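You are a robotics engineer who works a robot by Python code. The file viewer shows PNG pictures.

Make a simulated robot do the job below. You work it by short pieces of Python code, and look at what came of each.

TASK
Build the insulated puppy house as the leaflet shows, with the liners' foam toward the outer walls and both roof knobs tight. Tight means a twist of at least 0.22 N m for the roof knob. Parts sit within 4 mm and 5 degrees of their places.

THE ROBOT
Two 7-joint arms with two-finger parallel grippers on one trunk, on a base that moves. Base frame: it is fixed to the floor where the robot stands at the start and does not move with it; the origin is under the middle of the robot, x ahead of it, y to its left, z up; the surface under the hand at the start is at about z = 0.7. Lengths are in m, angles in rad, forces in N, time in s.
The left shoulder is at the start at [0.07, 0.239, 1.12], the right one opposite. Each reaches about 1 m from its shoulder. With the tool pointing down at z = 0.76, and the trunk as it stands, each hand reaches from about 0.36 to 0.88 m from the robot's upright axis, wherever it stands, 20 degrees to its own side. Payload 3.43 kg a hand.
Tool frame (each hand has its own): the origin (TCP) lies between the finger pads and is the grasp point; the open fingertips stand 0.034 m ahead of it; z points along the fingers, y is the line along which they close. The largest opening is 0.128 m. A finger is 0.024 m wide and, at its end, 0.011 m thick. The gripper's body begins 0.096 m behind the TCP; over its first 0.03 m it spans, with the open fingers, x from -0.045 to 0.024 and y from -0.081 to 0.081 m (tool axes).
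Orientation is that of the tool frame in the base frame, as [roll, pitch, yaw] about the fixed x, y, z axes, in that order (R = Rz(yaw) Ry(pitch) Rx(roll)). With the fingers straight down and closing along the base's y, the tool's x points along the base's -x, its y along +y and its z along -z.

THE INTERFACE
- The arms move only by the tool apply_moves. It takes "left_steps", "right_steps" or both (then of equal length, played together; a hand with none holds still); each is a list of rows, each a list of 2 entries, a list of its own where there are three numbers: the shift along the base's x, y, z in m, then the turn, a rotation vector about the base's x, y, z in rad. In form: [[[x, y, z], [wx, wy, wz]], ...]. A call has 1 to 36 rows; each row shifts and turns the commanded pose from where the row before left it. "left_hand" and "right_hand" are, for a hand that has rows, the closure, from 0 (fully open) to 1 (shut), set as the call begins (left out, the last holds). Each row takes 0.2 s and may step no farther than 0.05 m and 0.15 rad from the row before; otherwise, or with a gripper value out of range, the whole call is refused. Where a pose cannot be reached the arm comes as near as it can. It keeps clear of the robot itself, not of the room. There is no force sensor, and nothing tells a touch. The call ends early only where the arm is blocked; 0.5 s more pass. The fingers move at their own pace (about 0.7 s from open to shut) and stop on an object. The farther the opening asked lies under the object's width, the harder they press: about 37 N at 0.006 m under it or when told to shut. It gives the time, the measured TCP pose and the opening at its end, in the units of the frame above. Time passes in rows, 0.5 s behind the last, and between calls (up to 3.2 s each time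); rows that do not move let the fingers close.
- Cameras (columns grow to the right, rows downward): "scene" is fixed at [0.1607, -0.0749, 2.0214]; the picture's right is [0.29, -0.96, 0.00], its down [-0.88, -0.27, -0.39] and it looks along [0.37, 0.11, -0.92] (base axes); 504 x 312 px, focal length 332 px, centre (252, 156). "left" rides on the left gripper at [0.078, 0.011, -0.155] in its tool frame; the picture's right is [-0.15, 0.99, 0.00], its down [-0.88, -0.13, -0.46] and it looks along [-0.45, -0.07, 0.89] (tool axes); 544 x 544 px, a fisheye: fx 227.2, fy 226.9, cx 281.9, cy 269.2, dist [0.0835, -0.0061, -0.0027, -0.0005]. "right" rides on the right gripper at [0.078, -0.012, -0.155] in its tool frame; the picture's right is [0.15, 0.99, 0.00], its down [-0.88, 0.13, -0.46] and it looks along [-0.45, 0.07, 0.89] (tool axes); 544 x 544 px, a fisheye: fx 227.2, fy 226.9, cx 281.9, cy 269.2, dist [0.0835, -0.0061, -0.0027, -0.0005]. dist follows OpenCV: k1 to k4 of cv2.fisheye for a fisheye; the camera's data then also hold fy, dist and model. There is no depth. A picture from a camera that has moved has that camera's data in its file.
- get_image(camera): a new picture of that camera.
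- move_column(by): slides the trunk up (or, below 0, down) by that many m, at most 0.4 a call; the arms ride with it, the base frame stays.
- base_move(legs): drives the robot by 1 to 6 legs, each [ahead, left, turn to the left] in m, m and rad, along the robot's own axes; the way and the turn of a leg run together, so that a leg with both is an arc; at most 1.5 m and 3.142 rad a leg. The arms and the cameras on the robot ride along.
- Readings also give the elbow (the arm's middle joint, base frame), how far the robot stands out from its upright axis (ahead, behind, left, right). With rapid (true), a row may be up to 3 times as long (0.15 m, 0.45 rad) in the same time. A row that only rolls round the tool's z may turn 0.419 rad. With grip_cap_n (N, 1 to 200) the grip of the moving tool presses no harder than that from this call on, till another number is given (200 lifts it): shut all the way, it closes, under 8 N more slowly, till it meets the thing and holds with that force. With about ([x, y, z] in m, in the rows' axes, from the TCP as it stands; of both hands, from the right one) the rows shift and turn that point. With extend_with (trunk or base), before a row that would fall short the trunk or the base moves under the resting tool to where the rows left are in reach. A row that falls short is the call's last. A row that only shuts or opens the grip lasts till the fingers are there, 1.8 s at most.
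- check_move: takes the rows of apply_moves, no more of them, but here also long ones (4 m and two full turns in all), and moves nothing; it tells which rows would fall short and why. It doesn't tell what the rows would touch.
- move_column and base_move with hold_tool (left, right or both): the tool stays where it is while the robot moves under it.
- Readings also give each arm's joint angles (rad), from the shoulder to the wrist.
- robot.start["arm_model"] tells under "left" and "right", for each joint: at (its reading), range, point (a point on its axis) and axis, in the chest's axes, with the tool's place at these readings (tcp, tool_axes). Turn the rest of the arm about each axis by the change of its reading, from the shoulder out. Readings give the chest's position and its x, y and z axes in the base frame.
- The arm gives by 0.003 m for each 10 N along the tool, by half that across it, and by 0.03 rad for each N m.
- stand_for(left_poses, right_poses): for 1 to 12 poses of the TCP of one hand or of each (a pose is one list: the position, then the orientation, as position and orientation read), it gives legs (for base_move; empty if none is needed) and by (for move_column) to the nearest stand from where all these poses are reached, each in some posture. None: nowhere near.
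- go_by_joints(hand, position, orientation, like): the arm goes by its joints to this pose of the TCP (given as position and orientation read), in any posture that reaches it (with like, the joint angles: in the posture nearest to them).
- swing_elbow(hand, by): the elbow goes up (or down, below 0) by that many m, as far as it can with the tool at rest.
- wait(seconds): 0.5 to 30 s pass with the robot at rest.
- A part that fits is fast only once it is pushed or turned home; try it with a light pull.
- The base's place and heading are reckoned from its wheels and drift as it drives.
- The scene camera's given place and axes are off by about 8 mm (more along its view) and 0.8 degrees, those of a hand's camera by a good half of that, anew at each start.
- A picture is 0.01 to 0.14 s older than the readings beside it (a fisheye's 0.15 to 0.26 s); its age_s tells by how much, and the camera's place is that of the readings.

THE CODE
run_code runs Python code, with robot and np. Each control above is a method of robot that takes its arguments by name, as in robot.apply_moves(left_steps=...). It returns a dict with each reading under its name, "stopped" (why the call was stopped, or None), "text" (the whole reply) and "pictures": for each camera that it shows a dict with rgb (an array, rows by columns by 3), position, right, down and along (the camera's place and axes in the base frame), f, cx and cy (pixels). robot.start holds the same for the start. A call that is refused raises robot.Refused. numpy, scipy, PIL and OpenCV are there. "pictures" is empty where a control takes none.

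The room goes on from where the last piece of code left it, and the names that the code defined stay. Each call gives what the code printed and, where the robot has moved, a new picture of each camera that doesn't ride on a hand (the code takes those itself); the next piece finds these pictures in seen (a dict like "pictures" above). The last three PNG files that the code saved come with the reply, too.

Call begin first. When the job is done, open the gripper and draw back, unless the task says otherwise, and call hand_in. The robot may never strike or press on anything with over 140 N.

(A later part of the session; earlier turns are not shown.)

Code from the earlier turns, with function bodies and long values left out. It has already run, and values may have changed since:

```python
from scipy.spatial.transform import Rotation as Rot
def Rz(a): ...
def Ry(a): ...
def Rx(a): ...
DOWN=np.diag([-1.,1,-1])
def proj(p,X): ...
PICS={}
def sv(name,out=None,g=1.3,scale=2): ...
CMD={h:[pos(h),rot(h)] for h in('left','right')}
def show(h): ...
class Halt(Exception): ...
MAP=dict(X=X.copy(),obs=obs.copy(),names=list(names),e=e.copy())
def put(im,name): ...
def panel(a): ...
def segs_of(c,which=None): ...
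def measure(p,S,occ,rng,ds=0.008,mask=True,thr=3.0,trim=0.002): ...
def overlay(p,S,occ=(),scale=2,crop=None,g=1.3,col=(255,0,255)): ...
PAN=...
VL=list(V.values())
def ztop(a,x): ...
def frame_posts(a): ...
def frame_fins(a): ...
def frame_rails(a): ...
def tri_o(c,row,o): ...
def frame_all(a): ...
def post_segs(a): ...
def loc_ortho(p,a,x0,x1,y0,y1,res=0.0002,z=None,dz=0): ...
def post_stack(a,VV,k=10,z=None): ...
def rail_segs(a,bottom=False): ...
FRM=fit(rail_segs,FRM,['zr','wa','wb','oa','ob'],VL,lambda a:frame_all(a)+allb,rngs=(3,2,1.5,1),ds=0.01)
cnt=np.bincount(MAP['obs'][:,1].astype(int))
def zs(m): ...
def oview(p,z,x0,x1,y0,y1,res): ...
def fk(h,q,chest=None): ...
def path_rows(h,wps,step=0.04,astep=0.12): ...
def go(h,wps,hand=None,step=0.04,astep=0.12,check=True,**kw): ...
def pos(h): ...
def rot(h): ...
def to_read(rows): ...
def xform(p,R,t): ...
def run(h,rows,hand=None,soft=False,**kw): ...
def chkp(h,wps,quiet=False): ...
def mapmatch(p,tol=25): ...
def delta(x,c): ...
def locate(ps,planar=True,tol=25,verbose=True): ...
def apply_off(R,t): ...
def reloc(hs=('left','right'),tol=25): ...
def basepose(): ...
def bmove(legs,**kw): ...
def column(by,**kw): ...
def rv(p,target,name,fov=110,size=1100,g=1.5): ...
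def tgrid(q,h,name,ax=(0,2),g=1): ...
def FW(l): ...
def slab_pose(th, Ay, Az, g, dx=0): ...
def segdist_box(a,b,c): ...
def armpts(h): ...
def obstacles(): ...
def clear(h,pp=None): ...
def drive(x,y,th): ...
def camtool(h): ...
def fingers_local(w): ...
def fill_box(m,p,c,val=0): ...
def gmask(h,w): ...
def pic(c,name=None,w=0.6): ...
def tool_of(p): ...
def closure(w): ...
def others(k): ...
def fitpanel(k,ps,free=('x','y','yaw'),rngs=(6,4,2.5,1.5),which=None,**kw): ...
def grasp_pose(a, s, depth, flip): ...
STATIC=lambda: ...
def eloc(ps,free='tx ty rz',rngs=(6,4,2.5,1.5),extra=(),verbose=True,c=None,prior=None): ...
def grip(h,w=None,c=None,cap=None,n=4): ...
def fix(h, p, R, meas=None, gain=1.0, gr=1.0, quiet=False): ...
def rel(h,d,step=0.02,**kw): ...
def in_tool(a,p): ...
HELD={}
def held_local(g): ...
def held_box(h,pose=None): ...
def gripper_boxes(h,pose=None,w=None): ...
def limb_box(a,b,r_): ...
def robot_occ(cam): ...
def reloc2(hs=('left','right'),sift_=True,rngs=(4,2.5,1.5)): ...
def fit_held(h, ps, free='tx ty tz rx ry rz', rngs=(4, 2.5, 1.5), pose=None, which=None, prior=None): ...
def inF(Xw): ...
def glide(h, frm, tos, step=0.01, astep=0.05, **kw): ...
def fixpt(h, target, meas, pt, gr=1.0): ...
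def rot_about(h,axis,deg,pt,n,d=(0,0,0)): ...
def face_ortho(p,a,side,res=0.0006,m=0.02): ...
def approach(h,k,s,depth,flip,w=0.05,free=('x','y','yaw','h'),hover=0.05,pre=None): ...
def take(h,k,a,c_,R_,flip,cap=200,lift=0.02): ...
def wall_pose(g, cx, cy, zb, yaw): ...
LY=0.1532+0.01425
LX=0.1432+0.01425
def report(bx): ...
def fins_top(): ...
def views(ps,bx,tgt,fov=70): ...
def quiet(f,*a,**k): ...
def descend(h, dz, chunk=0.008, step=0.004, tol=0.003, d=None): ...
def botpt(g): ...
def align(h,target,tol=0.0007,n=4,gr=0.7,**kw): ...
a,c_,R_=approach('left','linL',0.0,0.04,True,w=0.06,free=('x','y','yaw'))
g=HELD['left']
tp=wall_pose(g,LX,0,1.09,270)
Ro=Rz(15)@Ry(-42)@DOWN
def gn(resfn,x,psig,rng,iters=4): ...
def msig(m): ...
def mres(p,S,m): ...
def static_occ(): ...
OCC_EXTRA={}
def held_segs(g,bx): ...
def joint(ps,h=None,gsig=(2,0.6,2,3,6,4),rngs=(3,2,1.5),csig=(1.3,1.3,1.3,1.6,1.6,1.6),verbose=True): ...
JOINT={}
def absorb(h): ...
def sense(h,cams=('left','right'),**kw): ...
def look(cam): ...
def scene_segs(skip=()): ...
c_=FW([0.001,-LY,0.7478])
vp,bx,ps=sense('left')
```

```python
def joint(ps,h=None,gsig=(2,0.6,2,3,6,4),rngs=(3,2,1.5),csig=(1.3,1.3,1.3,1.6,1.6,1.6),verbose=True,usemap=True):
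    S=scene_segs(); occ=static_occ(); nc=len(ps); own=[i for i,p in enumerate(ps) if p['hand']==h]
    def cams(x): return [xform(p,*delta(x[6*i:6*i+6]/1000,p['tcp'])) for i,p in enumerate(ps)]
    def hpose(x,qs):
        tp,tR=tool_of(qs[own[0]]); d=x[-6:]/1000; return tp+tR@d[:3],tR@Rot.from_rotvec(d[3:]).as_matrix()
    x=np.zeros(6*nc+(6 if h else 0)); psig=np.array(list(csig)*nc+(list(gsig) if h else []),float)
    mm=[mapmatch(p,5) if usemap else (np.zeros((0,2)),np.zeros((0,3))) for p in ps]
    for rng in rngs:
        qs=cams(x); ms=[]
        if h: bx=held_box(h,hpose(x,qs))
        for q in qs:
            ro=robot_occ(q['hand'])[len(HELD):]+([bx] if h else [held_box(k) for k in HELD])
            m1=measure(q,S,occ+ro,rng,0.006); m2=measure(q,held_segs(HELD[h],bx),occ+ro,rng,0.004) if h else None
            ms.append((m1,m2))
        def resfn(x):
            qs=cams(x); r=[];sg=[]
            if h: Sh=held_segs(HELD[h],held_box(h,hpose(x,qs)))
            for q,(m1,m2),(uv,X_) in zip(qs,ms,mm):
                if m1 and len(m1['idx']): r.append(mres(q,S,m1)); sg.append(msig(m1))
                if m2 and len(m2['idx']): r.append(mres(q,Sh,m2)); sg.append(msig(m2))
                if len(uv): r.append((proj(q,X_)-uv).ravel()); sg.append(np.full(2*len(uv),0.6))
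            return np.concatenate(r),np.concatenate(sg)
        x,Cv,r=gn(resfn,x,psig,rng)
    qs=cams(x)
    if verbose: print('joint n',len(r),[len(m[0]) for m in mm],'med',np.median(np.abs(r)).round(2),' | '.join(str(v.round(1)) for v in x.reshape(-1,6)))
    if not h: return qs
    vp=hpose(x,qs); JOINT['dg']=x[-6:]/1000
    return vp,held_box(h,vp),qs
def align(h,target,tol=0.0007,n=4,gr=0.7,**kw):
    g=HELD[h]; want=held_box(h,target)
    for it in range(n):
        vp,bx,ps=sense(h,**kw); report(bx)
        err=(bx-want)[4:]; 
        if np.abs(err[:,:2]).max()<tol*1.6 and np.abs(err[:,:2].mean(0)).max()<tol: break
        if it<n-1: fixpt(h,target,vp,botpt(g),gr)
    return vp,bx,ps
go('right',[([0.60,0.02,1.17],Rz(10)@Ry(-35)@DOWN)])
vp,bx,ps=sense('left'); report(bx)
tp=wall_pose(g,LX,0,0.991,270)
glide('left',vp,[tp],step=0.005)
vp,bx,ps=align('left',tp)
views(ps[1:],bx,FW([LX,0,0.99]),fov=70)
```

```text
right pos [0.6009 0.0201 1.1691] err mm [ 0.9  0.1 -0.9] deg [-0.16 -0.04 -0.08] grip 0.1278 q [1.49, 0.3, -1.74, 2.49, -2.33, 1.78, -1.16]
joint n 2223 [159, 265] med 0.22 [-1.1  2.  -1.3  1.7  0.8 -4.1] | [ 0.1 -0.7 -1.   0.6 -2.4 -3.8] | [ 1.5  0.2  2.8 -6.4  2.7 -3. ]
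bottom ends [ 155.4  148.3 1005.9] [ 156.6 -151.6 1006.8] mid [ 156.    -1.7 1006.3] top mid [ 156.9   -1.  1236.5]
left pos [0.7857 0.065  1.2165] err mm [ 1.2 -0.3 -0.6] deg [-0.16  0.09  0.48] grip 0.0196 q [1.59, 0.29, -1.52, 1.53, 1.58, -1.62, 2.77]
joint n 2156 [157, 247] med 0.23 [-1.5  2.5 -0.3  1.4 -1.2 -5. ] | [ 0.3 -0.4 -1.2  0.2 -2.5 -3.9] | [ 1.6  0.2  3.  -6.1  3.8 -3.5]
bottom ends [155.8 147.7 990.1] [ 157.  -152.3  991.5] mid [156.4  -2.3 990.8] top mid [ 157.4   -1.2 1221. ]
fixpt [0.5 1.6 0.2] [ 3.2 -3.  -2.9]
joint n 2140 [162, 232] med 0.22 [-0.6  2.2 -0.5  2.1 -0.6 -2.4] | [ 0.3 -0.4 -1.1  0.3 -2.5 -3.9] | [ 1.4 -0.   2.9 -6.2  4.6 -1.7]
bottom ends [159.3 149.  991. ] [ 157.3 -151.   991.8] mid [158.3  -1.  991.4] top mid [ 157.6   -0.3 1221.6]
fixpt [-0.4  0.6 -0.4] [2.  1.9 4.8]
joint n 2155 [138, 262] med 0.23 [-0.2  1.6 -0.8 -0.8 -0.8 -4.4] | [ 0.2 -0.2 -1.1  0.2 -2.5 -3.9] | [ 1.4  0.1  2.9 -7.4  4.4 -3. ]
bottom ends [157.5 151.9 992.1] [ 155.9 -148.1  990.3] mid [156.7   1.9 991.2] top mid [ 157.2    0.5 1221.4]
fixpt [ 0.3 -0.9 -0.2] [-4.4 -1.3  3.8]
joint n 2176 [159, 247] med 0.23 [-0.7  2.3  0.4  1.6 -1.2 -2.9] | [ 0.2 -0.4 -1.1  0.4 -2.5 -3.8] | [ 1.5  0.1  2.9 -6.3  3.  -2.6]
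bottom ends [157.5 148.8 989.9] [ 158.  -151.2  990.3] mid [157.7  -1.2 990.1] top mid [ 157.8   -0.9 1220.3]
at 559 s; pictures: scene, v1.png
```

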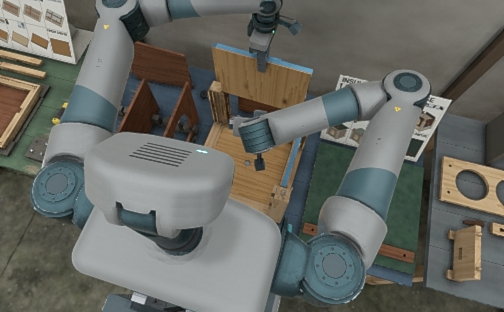

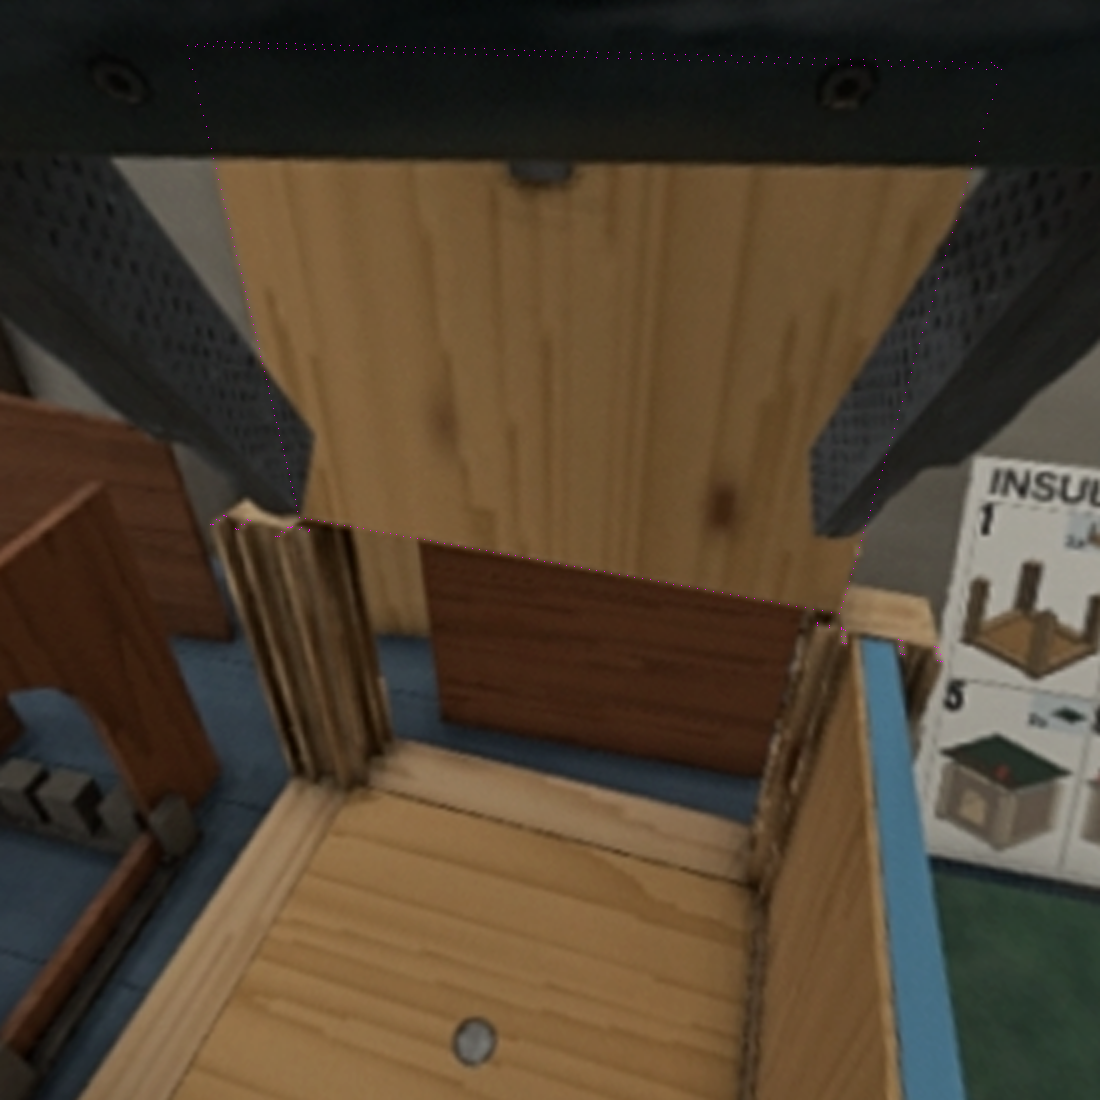

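```python
rel('left',[0,0.0007,0],quiet=True)
ok=descend('left',0.02,chunk=0.005)
vp,bx,ps=sense('left'); report(bx)
if ok:
    ok=descend('left',0.10,chunk=0.025,step=0.008)
    vp,bx,ps=sense('left'); report(bx); show('left'); clear('left')
views(ps[1:],bx,FW([LX,0,0.95]),fov=70)
```

```text
down 0.02 lag -0.2 turn [-0.06 -0.11  0.23]
joint n 2121 [141, 252] med 0.23 [-1.6  2.6 -0.4  1.6  1.3 -4. ] | [ 0.3 -0.4 -1.2  0.2 -2.5 -4. ] | [ 1.4  0.   2.9 -6.3  4.7 -1.7]
bottom ends [157.6 149.8 969.9] [ 157.8 -150.2  970.8] mid [157.7  -0.2 970.4] top mid [ 158.1    0.4 1200.5]
down 0.1 lag -0.5 turn [ 0.28 -0.18  0.17]
joint n 2104 [117, 263] med 0.23 [-0.9  2.3  0.1  2.7  0.5 -3.2] | [ 0.1 -0.1 -1.2  0.  -2.8 -4.1] | [ 0.8  0.2  1.6 -6.3  3.  -2.9]
bottom ends [157.3 150.6 873.4] [ 158.1 -149.4  872.5] mid [157.7   0.6 873. ] top mid [ 157.3   -0.2 1103.1]
left pos [0.784  0.0648 1.0958] err mm [-0.9 -2.3 -0.9] deg [ 0.07 -0.07  0.1 ] grip 0.0196 q [1.43, 0.28, -1.61, 1.5, 1.43, -1.48, 2.76]
left elbow [0.639 0.368 1.366] wrist [0.781 0.064 1.332] ['upper 0.268 post1', 'fore 0.302 post1']
at 569 s; pictures: scene, v1.png
```

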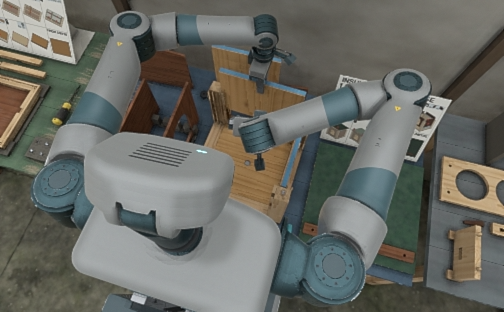

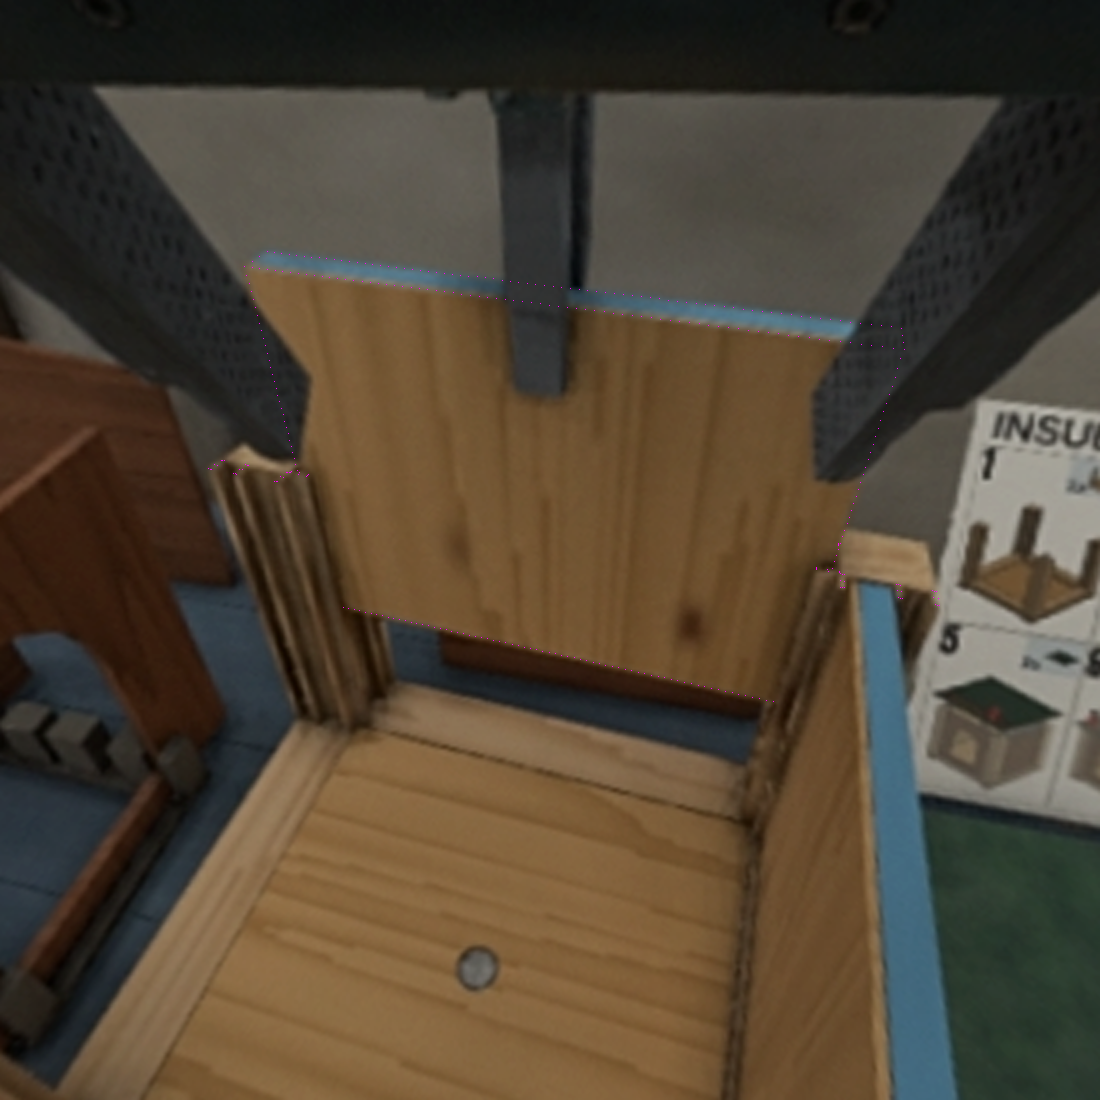

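```python
def placed(h,cx,cy,yaw):
    g=HELD.pop(h); c=FW([cx,cy,0.7478]); PAN[g['name']]={'in':True,**dict(x=c[0],y=c[1],z=c[2],yaw=FRM['yaw']+yaw,w=g['w'],t=g['t'],h=g['L'],dh=g['dh'],lean=0,tip=0)}
ok=descend('left',0.112,chunk=0.028,step=0.008)
vp,bx,ps=sense('left'); e1,e2=report(bx); zb=(e1[2]+e2[2])/2
if ok and zb<0.765:
    descend('left',zb-0.7485,chunk=0.006,step=0.003)
    vp,bx,ps=sense('left'); report(bx)
    grip('left',w=0.026,n=3); grip('left',w=0.045,n=2)
    placed('left',LX,0,270)
    rel('left',[0,0,0.10])
    ps=joint([pic('left'),pic('right',w=0)])
    views(ps,panel(PAN['linL']),FW([LX,0,0.95]),fov=80)
```

```text
down 0.112 lag 0.4 turn [-0.   -0.11 -0.  ]
joint n 1961 [69, 249] med 0.24 [-1.8  0.8 -1.1  1.6 -1.1 -1.6] | [-0.1 -0.  -1.3  0.1 -3.7 -4.4] | [ 0.5  0.   1.5 -4.4  3.1 -1.2]
bottom ends [158.  151.8 761.3] [ 158.9 -148.2  760.2] mid [158.4   1.8 760.7] top mid [157.3   0.9 990.9]
down 0.012217138602985123 lag 2.6 turn [ 0.06 -0.   -0.  ]
joint n 1920 [68, 228] med 0.24 [-1.1  1.8  0.6  2.4 -1.5 -1.6] | [-0.9  0.4  0.5  1.3 -3.5 -3.8] | [ 0.5  0.1  1.5 -4.1  4.5 -1.7]
bottom ends [158.1 151.4 750.7] [ 158.9 -148.6  750. ] mid [158.5   1.4 750.3] top mid [157.2   0.9 980.5]
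grip 0.0266
grip 0.0453
left pos [0.7864 0.0655 1.0726] err mm [ 1.4 -1.7  0.1] deg [-0.04 -0.07  0.16] grip 0.0453 q [1.4, 0.28, -1.62, 1.48, 1.4, -1.46, 2.75]
joint n 1794 [107, 231] med 0.22 [-1.   1.7  0.   1.9 -2.2 -2. ] | [-0.9  0.4  0.4  1.4 -3.6 -4. ]
at 582 s; pictures: scene, v1.png, v2.png
```

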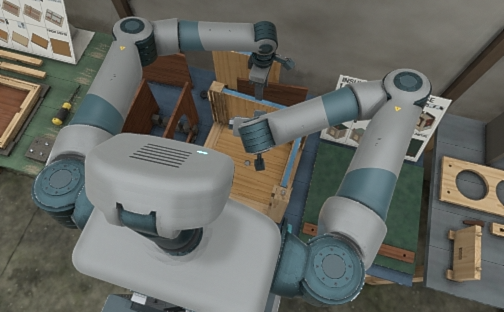

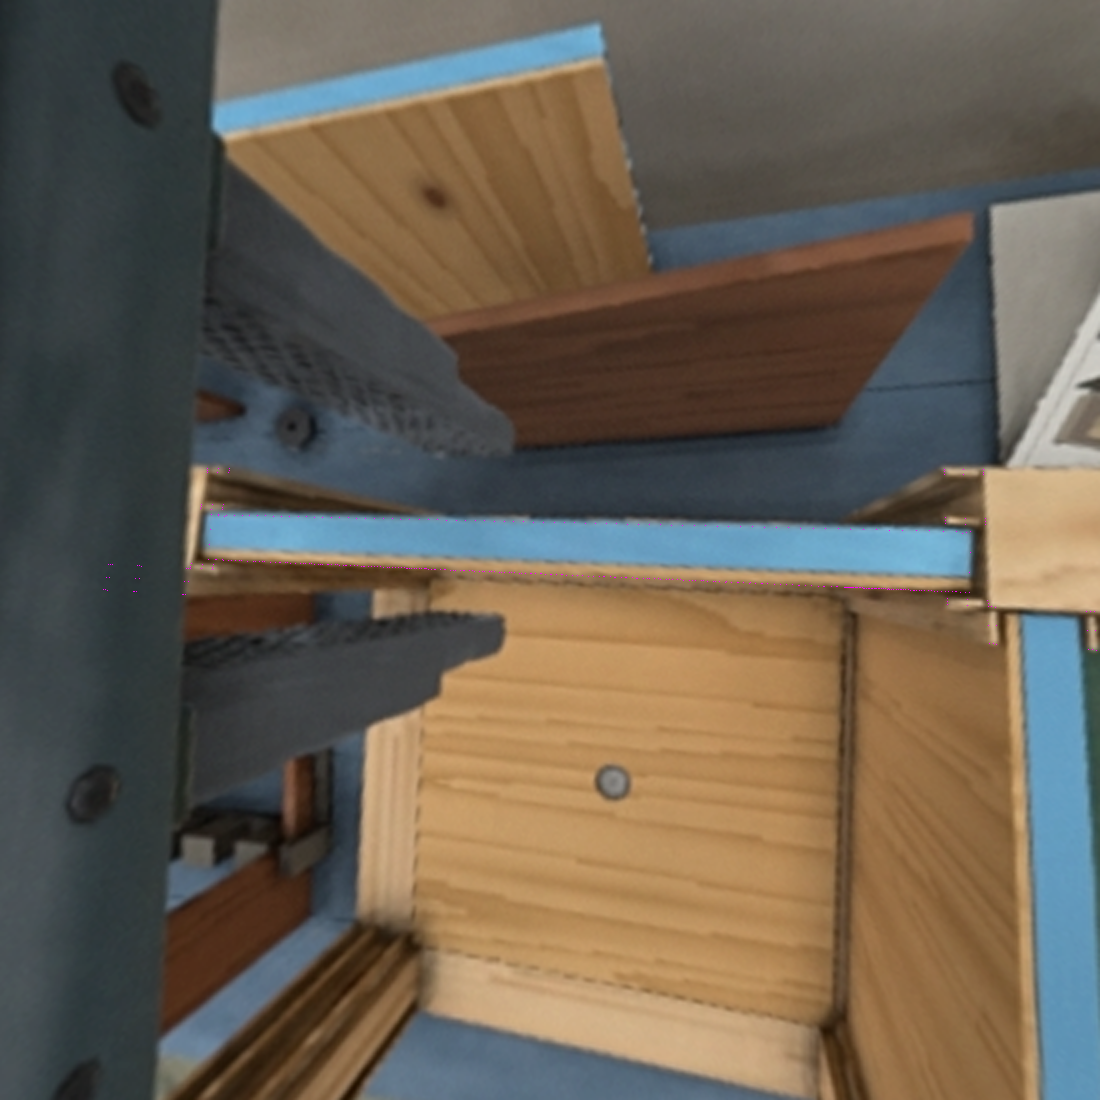

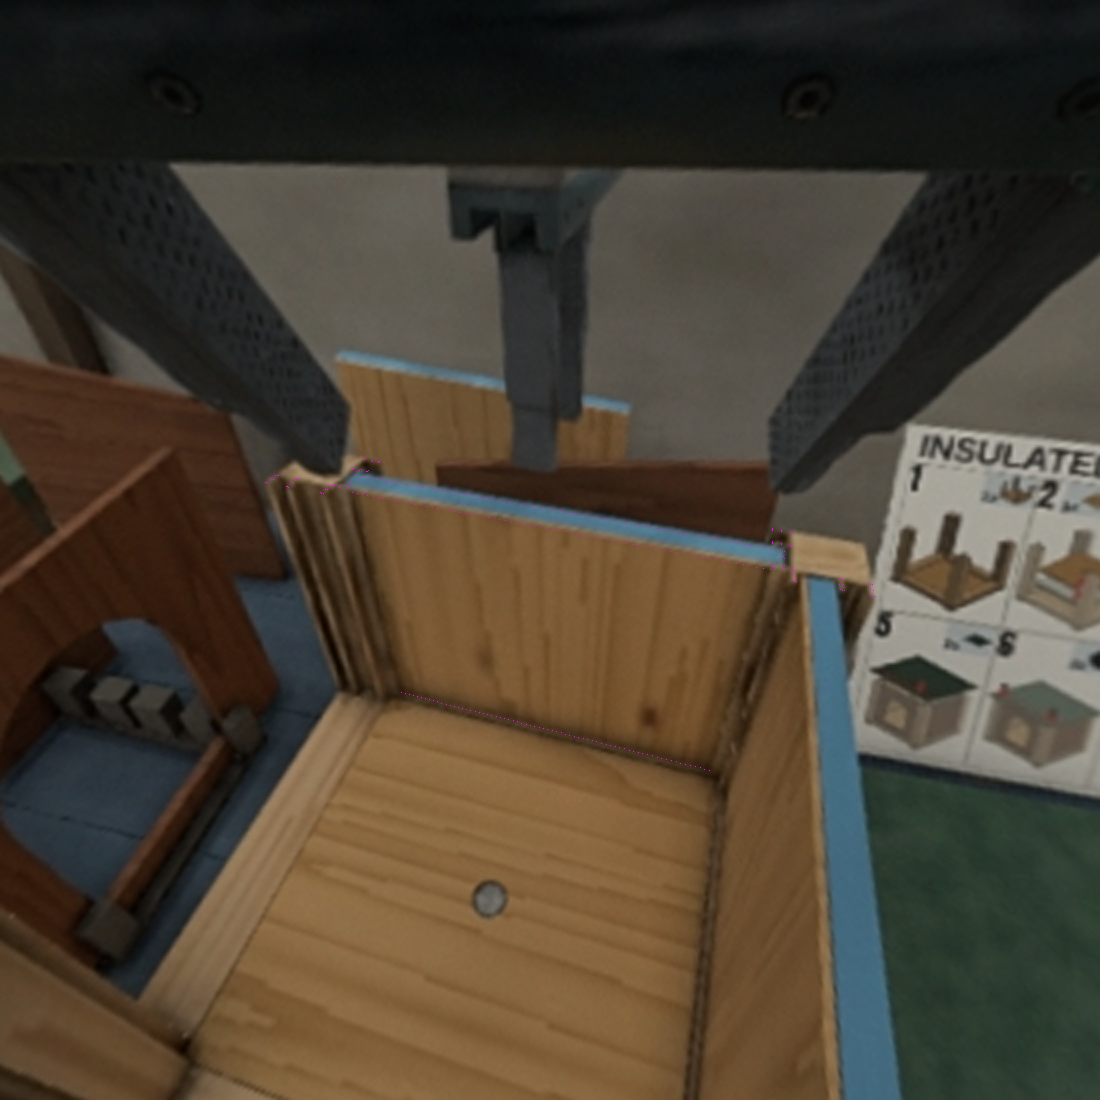

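```python
Xm=MAP['X']; m=(Xm[:,0]>1.04)&(Xm[:,1]>-0.15)&(Xm[:,1]<0.7)&(cnt>=3); print(np.round(Xm[m][np.argsort(Xm[m][:,0])],3)[:60])
go('right',[([0.58,-0.3,1.24],Rz(-20)@DOWN)])
go('left',[([0.75,0.25,1.2],Rz(10)@DOWN),([0.75,0.33,1.2],Rz(-63)@DOWN)])
drive(0.2,0.02,-20)
ps=reloc2()
```

```text
[[ 1.044  0.184  0.901]
 [ 1.045 -0.05   0.702]
 [ 1.052  0.277  0.867]
 [ 1.056  0.22   0.893]
 [ 1.071  0.303  0.8  ]
 [ 1.093  0.155  0.92 ]
 [ 1.096  0.158  1.067]
 [ 1.121  0.237  0.592]
 [ 1.168 -0.103  0.528]
 [ 1.172  0.003  0.765]
 [ 1.238  0.69   0.334]
 [ 1.549  0.078  0.569]]
right hand would fall short: row 2, 3, 4 (row 2: joint 4 at its end (1 is at the shoulder); short by 0.048 m and 0.105 rad; another posture of the arm reaches the last pose; with extend_with the robot looks for a place from which the rows are in reach)
Traceback (most recent call last):
  File "code72", line 3, in <module>
    go('right',[([0.58,-0.3,1.24],Rz(-20)@DOWN)])
    ~~^^^^^^^^^^^^^^^^^^^^^^^^^^^^^^^^^^^^^^^^^^^
  File "code27", line 15, in go
    if check and not chkp(h,wps,True): raise Halt('check failed')
                                       ^^^^^^^^^^^^^^^^^^^^^^^^^^
Halt: check failed
at 582 s; pictures: scene
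```

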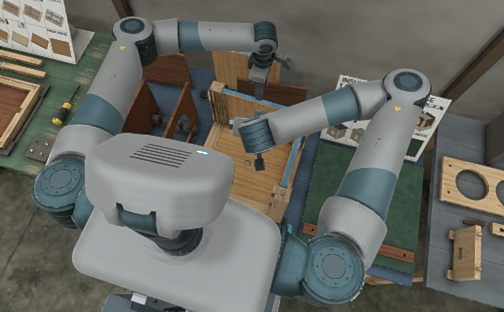

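```python
go('left',[([0.785,0.12,1.17],None),([0.75,0.3,1.2],Rz(10)@DOWN),([0.75,0.33,1.2],Rz(-63)@DOWN)])
go('right',[([0.63,-0.02,1.2],DOWN),([0.65,-0.3,1.24],Rz(-20)@DOWN)])
drive(0.2,0.02,-20)
ps=reloc2(); show('left'); show('right'); sv('left')
```

```text
left pos [0.7501 0.3277 1.2013] err mm [ 0.1 -2.3  1.3] deg [-0.15  0.29  0.2 ] grip 0.0453 q [1.52, 0.85, -1.5, 1.81, 1.54, -1.6, -0.14]
right pos [ 0.6514 -0.2989  1.2393] err mm [ 1.4  1.1 -0.7] deg [ 0.09  0.15 -0.11] grip 0.1278 q [1.56, 1.1, -1.46, 2.1, -1.53, 1.66, -1.79]
base [ 0.2001  0.0174 -0.3444] stands out [0.672, 0.299, 0.612, 0.682]
locate: n 258 inl 214 med 0.39 delta mm/mrad [-1.8  0.8  0.   0.   0.  -7.4]
n 993 med 0.2 tx=-0.2403(0.1575) ty=-0.1589(0.1124) rz=-2.8281(0.3774)
n 667 med 0.2 tx=0.6554(0.3458) ty=0.7312(0.4512) tz=-1.3750(0.4030) rx=-1.7455(1.4398) ry=2.6199(1.1012) rz=-0.4284(0.4055)
n 326 med 0.09 tx=2.4600(0.7850) ty=-1.6200(0.7159) tz=3.1883(0.8187) rx=0.0273(1.5014) ry=5.8474(1.6588) rz=2.4797(1.1940)
left pos [0.8614 0.0818 1.2011] err mm [-0.4 -0.2  0.3] deg [-0.  0. -0.] grip 0.0453 q [1.5, 0.85, -1.49, 1.79, 1.54, -1.61, -0.16]
right pos [ 0.5577 -0.4715  1.2395] err mm [-0.5 -0.2  0.1] deg [ 0.  0. -0.] grip 0.1278 q [1.56, 1.09, -1.46, 2.09, -1.53, 1.66, -1.78]
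at 595 s; pictures: scene, left.png
```

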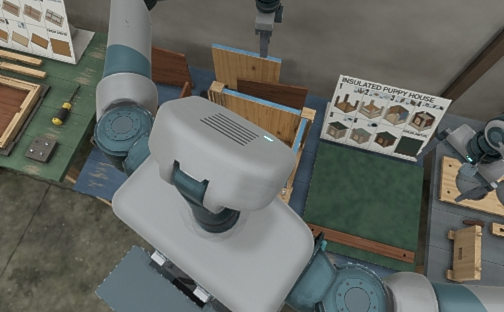

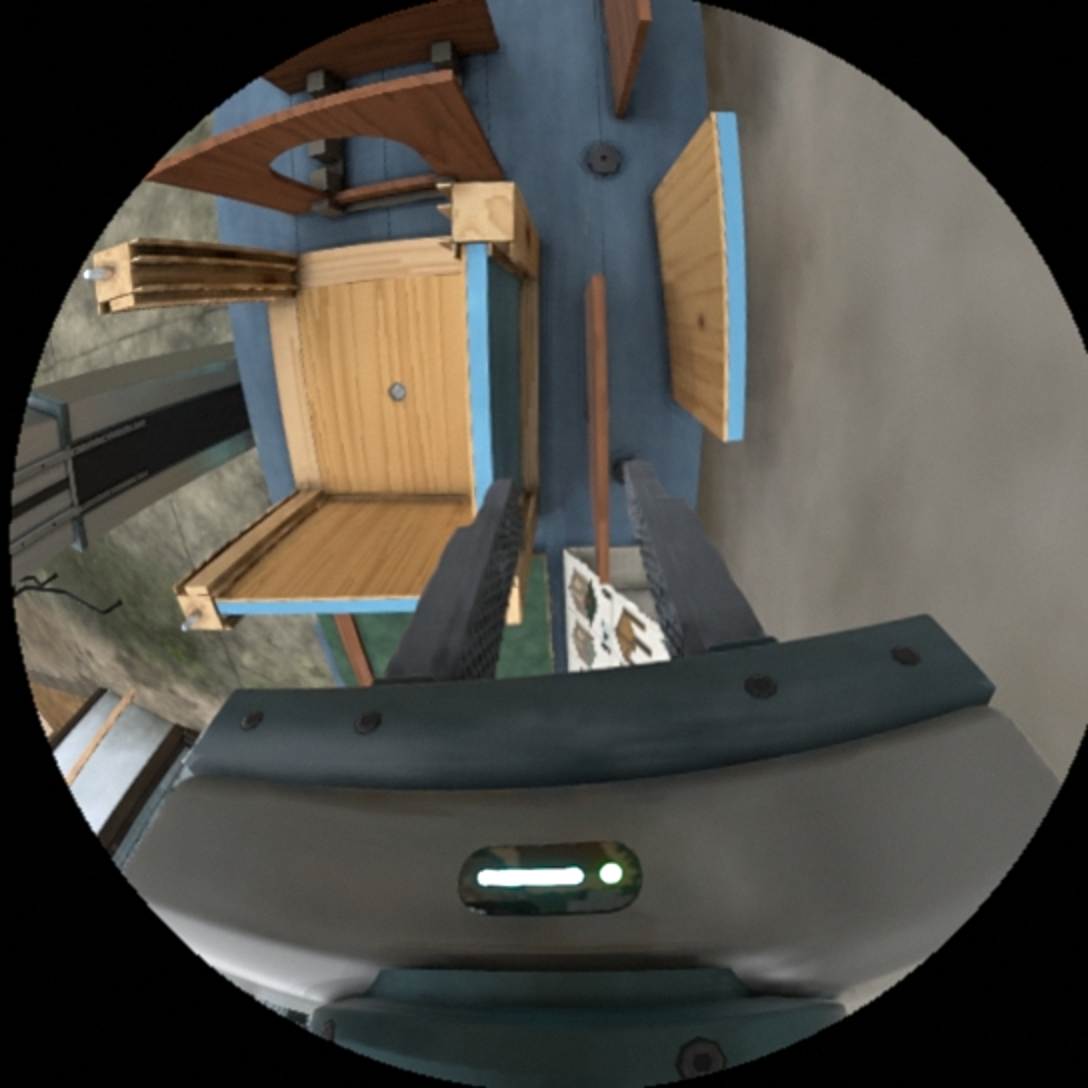

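```python
a,c_,R_=approach('left','linB',0.004,0.04,False,w=0.055,free=('x','y','yaw'))
```

```text
left pos [1.002  0.1909 1.0416] err mm [ 2.7  2.4 -0.5] deg [0.05 0.04 0.12] grip 0.0556 q [1.29, 0.81, -1.52, 1.18, 1.45, -1.36, -0.73]
left elbow [0.733 0.383 1.352] wrist [1.001 0.191 1.278] ['upper 0.278 post1', 'fore 0.266 linB']
n 484 med 0.21 tx=-0.5777(0.0930) ty=0.9034(0.2033) rz=0.5507(0.6155)
n 244 med 0.34 x=0.9997(0.0001) y=0.1841(0.0003) yaw=96.7690(0.0426)
in tool [-5.  -3.7 84. ]
left pos [0.9992 0.1897 1.0042] err mm [ 3.   3.5 -0.4] deg [0.05 0.17 0.16] grip 0.0556 q [1.25, 0.8, -1.52, 1.15, 1.44, -1.31, -0.73]
n 254 med 0.14 x=1.0001(0.0001) y=0.1842(0.0003) yaw=96.7969(0.0312)
in tool [-4.5 -0.6 46.5] [[1.0, -0.0002, 0.0002], [-0.0002, -1.0, 0.0006], [0.0002, -0.0006, -1.0]]
left pos [0.9983 0.1893 0.952 ] err mm [ 2.6  3.6 -0.7] deg [0.07 0.08 0.14] grip 0.0556 q [1.18, 0.75, -1.52, 1.06, 1.42, -1.24, -0.77]
n 223 med 0.49 x=1.0001(0.0001) y=0.1840(0.0002) yaw=96.8678(0.0520)
in tool [-4.6  0.8 -6. ] [[1.0, -0.0015, 0.0005], [-0.0015, -1.0, -0.0002], [0.0005, 0.0001, -1.0]]
at 603 s; pictures: scene, v1.png
```

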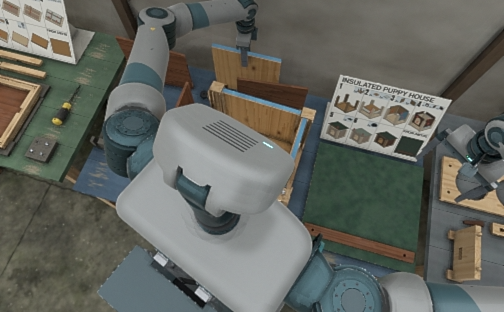

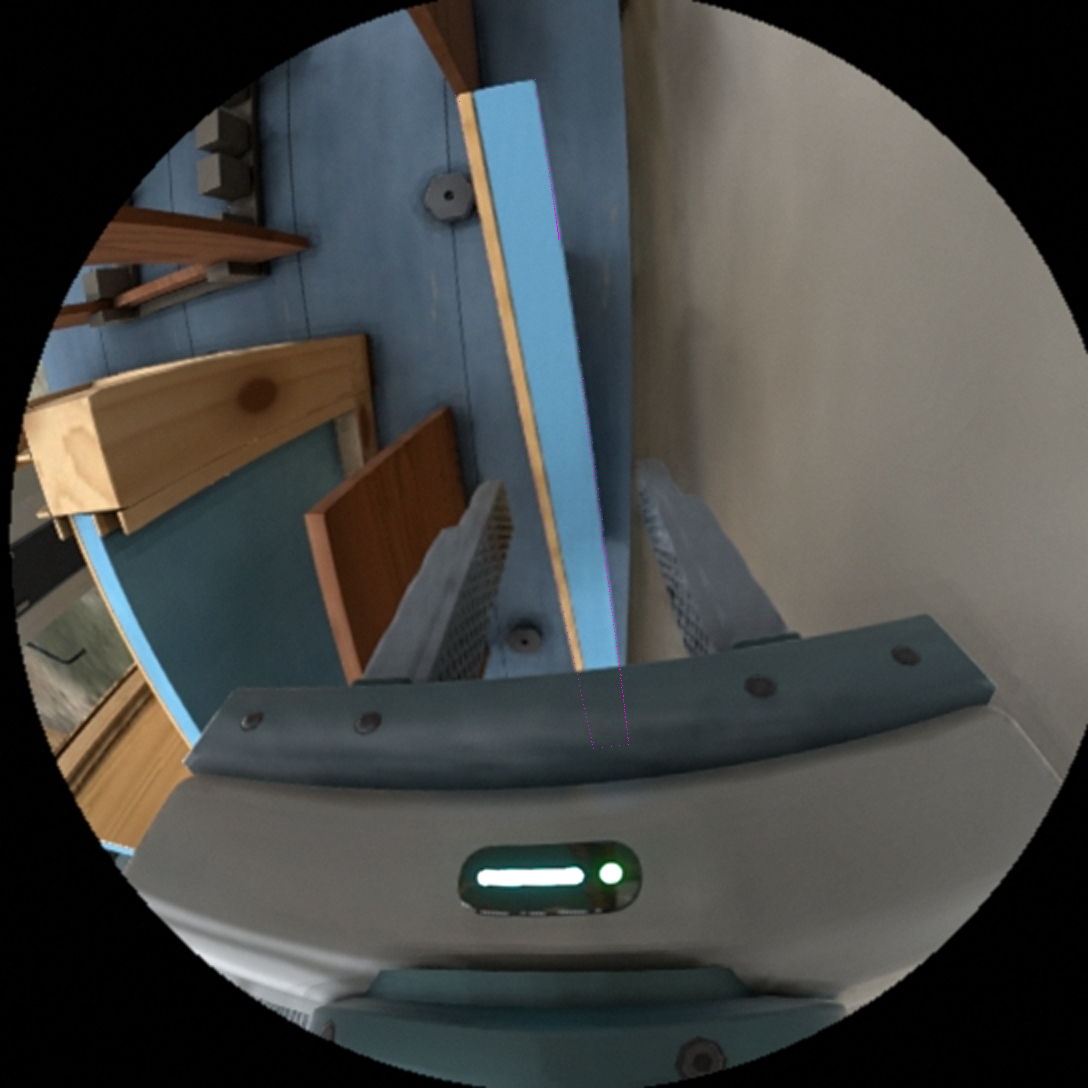

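```python
PICS['kn1']=PICS['left']
take('left','linB',a,c_,R_,False); g=HELD['left']
go('left',[(CMD['left'][0]+[0,0,0.38],None)],step=0.02)
go('left',[([0.84,0.12,1.355],None),([0.82,0.05,1.355],Rz(-22)@DOWN)],step=0.025,astep=0.07)
b=basepose(); bmove([[0,0,-float(b[2])]]); drive(0.04,0,0)
ps=reloc2(); show('left'); show('right')
```

```text
grip 0.0284
grip 0.0193
left pos [0.998  0.1892 0.9704] err mm [ 1.5  3.4 -2.3] deg [0.22 0.27 0.2 ] grip 0.0193 q [1.2, 0.77, -1.51, 1.1, 1.42, -1.27, -0.75]
{'R': array([[ 1.    , -0.    , -0.0005],
       [ 0.    ,  1.    , -0.    ],
       [ 0.0005,  0.    ,  1.    ]]), 'c': array([-0.0047,  0.    ,  0.121 ]), 't': 0.02, 'L': 0.254, 'w': 0.28, 'dh': 0.0392, 'name': 'linB'}
left pos [0.9992 0.1882 1.3509] err mm [ 2.6  2.4 -1.8] deg [0.22 0.27 0.2 ] grip 0.0193 q [1.72, 0.82, -1.4, 1.21, 1.57, -1.87, -0.7]
left pos [0.8219 0.0521 1.3543] err mm [ 1.9  2.1 -0.7] deg [ 0.16 -0.   -0.18] grip 0.0193 q [1.89, 0.79, -1.58, 1.82, 1.84, -1.72, 1.02]
base [ 0.1991  0.0207 -0.0025] stands out [0.627, 0.299, 0.591, 0.68]
base [ 0.0399 -0.002  -0.0035] stands out [0.629, 0.299, 0.59, 0.681]
locate: n 580 inl 498 med 0.52 delta mm/mrad [1.8 2.5 0.  0.  0.  1.7]
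n 866 med 0.2 tx=1.1456(0.1966) ty=-0.4744(0.1443) rz=-1.5389(0.4019)
n 543 med 0.14 tx=1.9581(0.7228) ty=0.6503(0.4571) tz=0.9853(0.4298) rx=-2.1238(1.0452) ry=5.3716(1.5737) rz=-1.2391(0.4246)
n 293 med 0.1 tx=1.5964(0.6798) ty=0.8040(0.7243) tz=2.3619(0.9179) rx=1.3572(1.3117) ry=4.9043(1.7893) rz=0.5458(0.8316)
left pos [0.6151 0.2484 1.3529] err mm [-2.2  0.3  0.2] deg [-0.   -0.06 -0.  ] grip 0.0193 q [1.89, 0.78, -1.58, 1.83, 1.84, -1.72, 1.03]
right pos [ 0.5477 -0.3379  1.2396] err mm [-1.1 -1.4  1.3] deg [ 0.07 -0.15 -0.  ] grip 0.1278 q [1.58, 1.09, -1.43, 2.1, -1.5, 1.69, -1.78]
at 622 s; pictures: scene, v1.png
```

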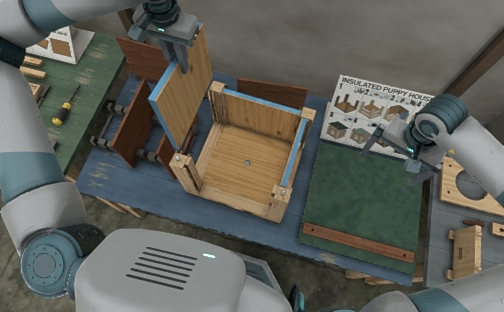

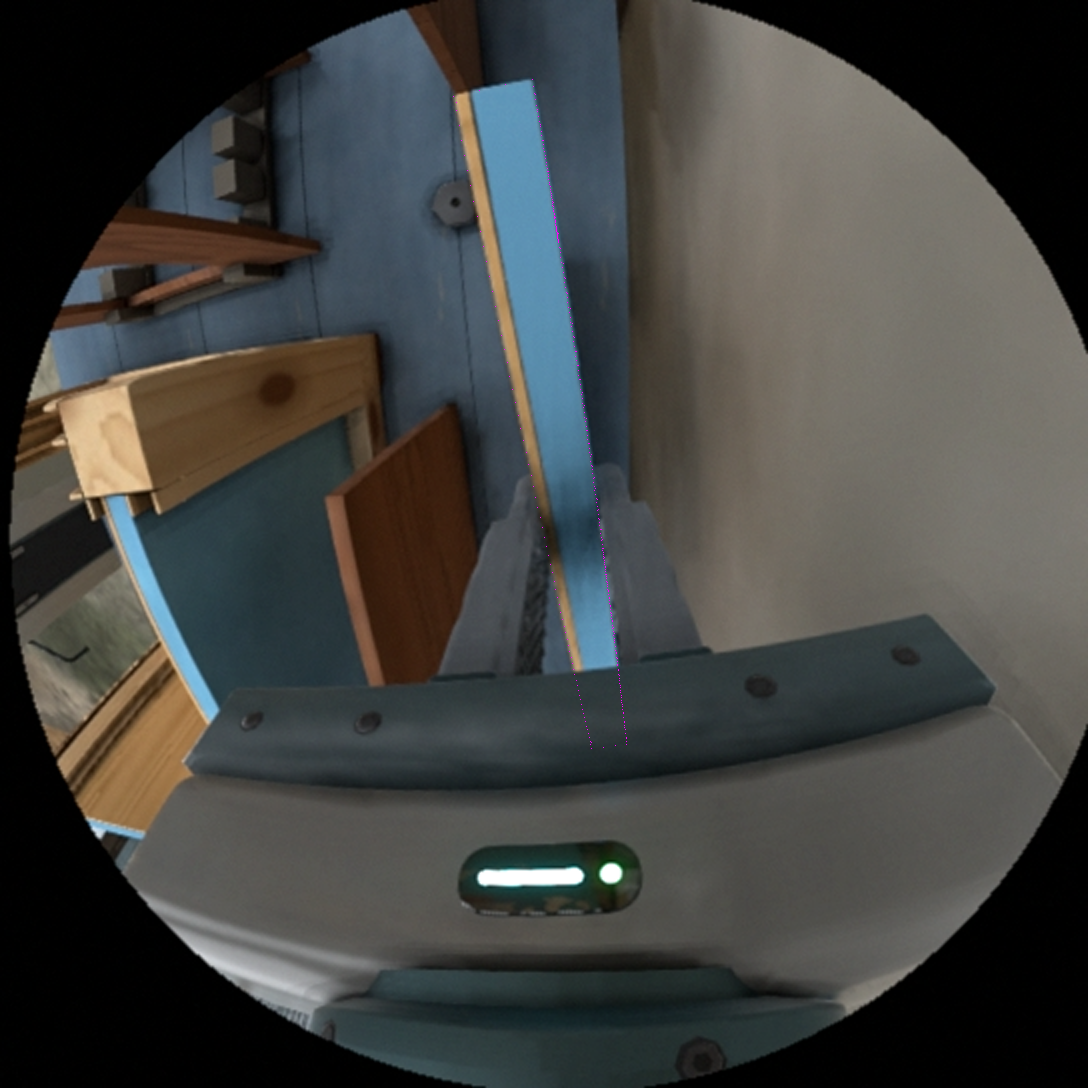

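```python
def align(h,target,tol=0.0008,n=4,**kw):
    g=HELD[h]; want=held_box(h,target); u=target[1][:,0]; nrm=target[1][:,1]
    for it in range(n):
        vp,bx,ps=sense(h,**kw); report(bx)
        err=(bx-want)[4:]; lat=np.abs(err@nrm).max(); lon=abs((err@u).mean())
        if lat<tol*1.25 and lon<tol*1.5: break
        w=Rot.from_matrix(target[1]@vp[1].T).as_rotvec()
        if it<n-1: fixpt(h,target,vp,botpt(g),np.where(np.abs(w)>np.array([0.008,0.008,0.005]),0.6,0))
    return vp,bx,ps
go('right',[([0.58,-0.2,1.24],Rz(-100)@DOWN),([0.56,-0.1,1.2],Rx(20)@Rz(-175)@DOWN),([0.55,-0.01,1.15],Rx(45)@Rz(-180)@DOWN)]); clear('right')
go('left',[wall_pose(g,0,LY,1.09,180),wall_pose(g,0,LY,1.048,180)],step=0.01)
vp,bx,ps=sense('left'); report(bx)
tp=wall_pose(g,0,LY,1.031,180); glide('left',vp,[tp],step=0.005)
vp,bx,ps=align('left',tp); views(ps[1:],bx,FW([0,LY,1.0]),fov=70)
```

```text
right pos [ 0.5503 -0.0102  1.1518] err mm [ 0.3 -0.2  1.8] deg [-0.05  0.06 -0.02] grip 0.1278 q [1.19, 0.72, -1.39, 2.08, -1.63, 0.88, 1.25]
right elbow [ 0.437 -0.496  1.303] wrist [ 0.55  -0.178  1.318] ['upper 0.336 post0', 'fore 0.225 post0']
left pos [0.6286 0.2366 1.296 ] err mm [-1. -3.  0.] deg [-0.09  0.03  0.07] grip 0.0193 q [1.8, 0.77, -1.6, 1.84, 1.76, -1.65, 1.03]
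joint n 2364 [280, 155] med 0.18 [-0.4 -2.2 -0.8  2.8 -0.8 -0.9] | [ 1.  -1.4  0.3 -1.1 -1.2  1.8] | [ 1.3 -0.2  2.  -2.8 -3.5  1.8]
bottom ends [ 137.8  163.1 1046.3] [-142.2  163.6 1045.8] mid [  -2.2  163.3 1046.1] top mid [  -2.7  162.3 1300.1]
left pos [0.6309 0.2433 1.2825] err mm [-1.6 -1.3  1.6] deg [ 0.13 -0.09 -0.03] grip 0.0193 q [1.78, 0.78, -1.61, 1.84, 1.74, -1.63, 1.02]
joint n 2388 [292, 156] med 0.19 [-0.3 -2.2 -1.   2.   0.4 -0.7] | [ 1.  -1.4  0.3 -1.2 -1.5  1.8] | [ 1.3 -0.2  2.  -2.8 -2.7  1.9]
bottom ends [ 140.2  168.3 1031.6] [-139.8  168.7 1031.4] mid [   0.2  168.5 1031.5] top mid [  -0.1  167.4 1285.5]
fixpt [-0.2 -1.  -0.5] [-0.  0.  0.]
joint n 2423 [278, 170] med 0.19 [ 0.  -1.4 -0.7  1.3 -0.6  1.4] | [ 1.3 -1.4  0.3 -1.3 -1.   2. ] | [ 1.2 -0.2  1.8 -2.6 -4.1  1.7]
bottom ends [ 140.5  166.9 1031.3] [-139.5  167.4 1030.7] mid [   0.5  167.2 1031. ] top mid [  -0.1  166.1 1285. ]
at 635 s; pictures: scene, v1.png
```

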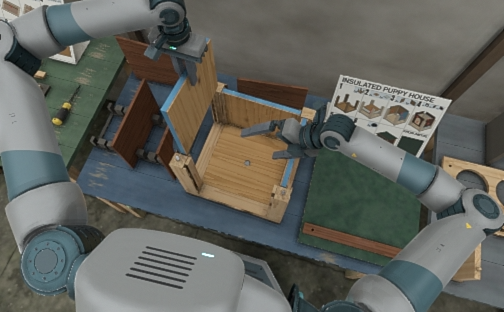

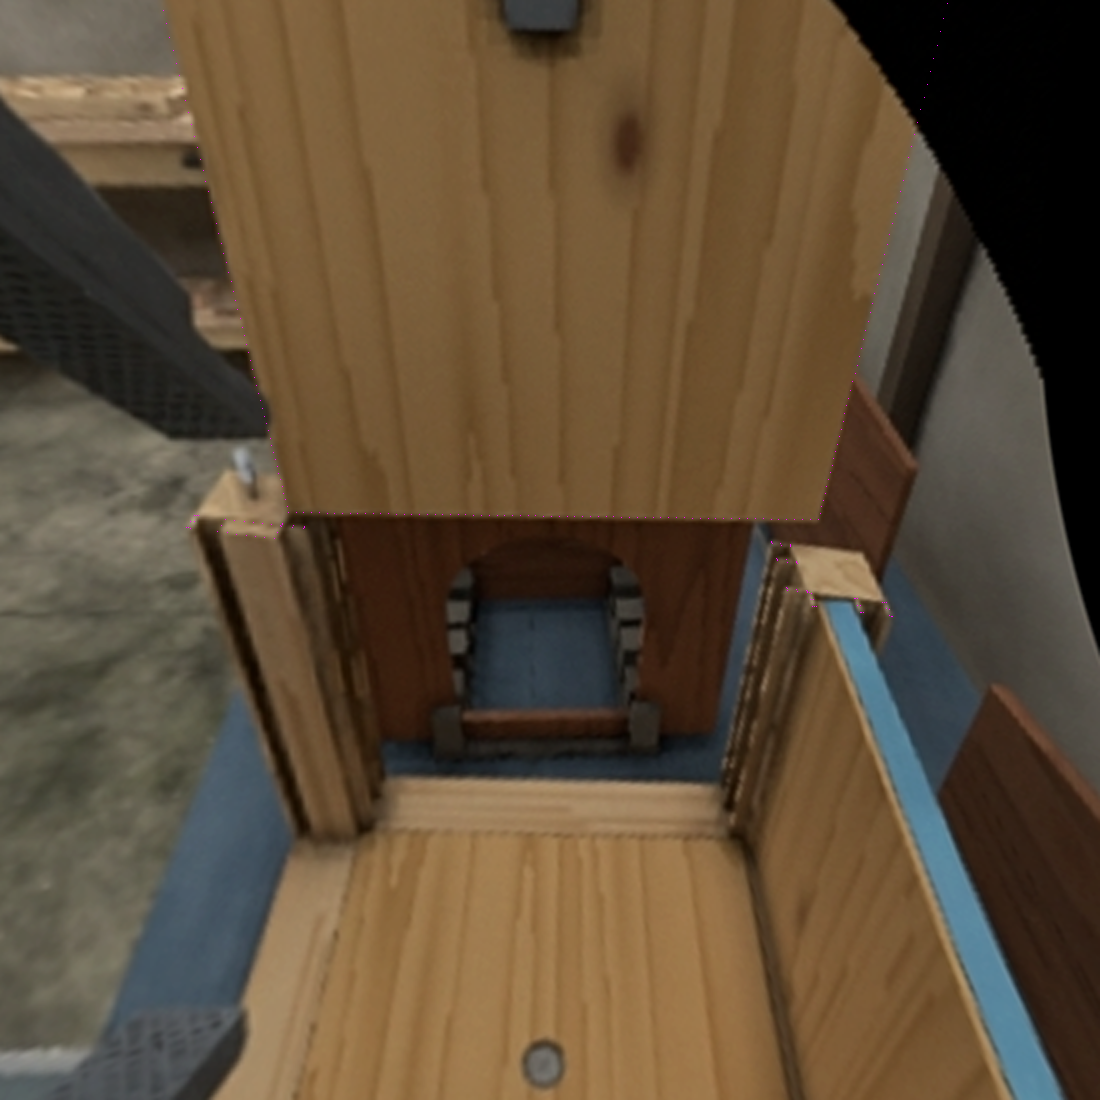

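```python
def must(ok):
    if not ok: raise Halt('resistance')
def lower_side(h,cy,yaw):
    g=HELD[h]
    must(descend(h,0.018,chunk=0.006))
    vp,bx,ps=sense(h); report(bx)
    tp=wall_pose(g,0,cy,0.992,yaw); d=tp[0]+tp[1]@botpt(g)-(vp[0]+vp[1]@botpt(g)); rel(h,d,step=0.005,quiet=True)
    vp,bx,ps=align(h,tp,n=3)
    must(descend(h,0.021,chunk=0.007))
    vp,bx,ps=sense(h); report(bx)
    must(descend(h,0.10,chunk=0.025,step=0.008))
    vp,bx,ps=sense(h); report(bx); clear(h)
    return vp,bx,ps
vp,bx,ps=lower_side('left',LY,180)
views(ps[1:],bx,FW([0,LY,0.95]),fov=70)
```

```text
down 0.018 lag 1.8 turn [0. 0. 0.]
joint n 2428 [281, 156] med 0.18 [-0.2 -2.3 -1.3  0.1  0.8 -0.5] | [ 1.2 -1.1  0.2 -1.3 -1.   1.6] | [ 1.2 -0.2  1.8 -2.5 -3.3  1.6]
bottom ends [ 139.6  167.1 1013. ] [-140.4  167.5 1012.5] mid [  -0.4  167.3 1012.7] top mid [  -0.9  166.4 1266.7]
joint n 2377 [263, 151] med 0.19 [-0.3 -1.7 -0.8 -0.7  0.6 -0.2] | [ 1.  -1.3  0.2 -1.3 -1.3  2. ] | [ 1.1 -0.2  1.6 -2.4 -1.6  1.8]
bottom ends [140.3 167.4 992.5] [-139.7  167.8  992.5] mid [  0.3 167.6 992.5] top mid [   0.3  166.6 1246.5]
down 0.021 lag -0.5 turn [0. 0. 0.]
joint n 2356 [242, 164] med 0.19 [-0.4 -2.3 -1.1  0.9 -0.7  0.5] | [ 0.8 -1.2  0.2 -1.2 -1.5  1.8] | [ 1.2 -0.2  2.  -2.7 -0.8  2.4]
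bottom ends [140.3 166.8 971.7] [-139.7  167.5  972. ] mid [  0.3 167.1 971.9] top mid [   0.5  166.2 1225.8]
down 0.1 lag 2.0 turn [-0.17  0.01  0.  ]
joint n 1912 [151, 151] med 0.19 [ 0.2 -1.2  0.5  1.4 -0.7  0.8] | [ 1.2 -1.1  0.2 -1.4 -1.   1.7] | [ 0.8 -0.2  1.3 -3.  -0.5  2.4]
bottom ends [140.5 166.6 873.9] [-139.5  167.4  873.7] mid [  0.5 167.  873.8] top mid [   0.4  166.4 1127.8]
left elbow [0.446 0.519 1.413] wrist [0.631 0.241 1.36 ] ['upper 0.321 post1', 'fore 0.280 post1']
at 649 s; pictures: scene, v1.png
```

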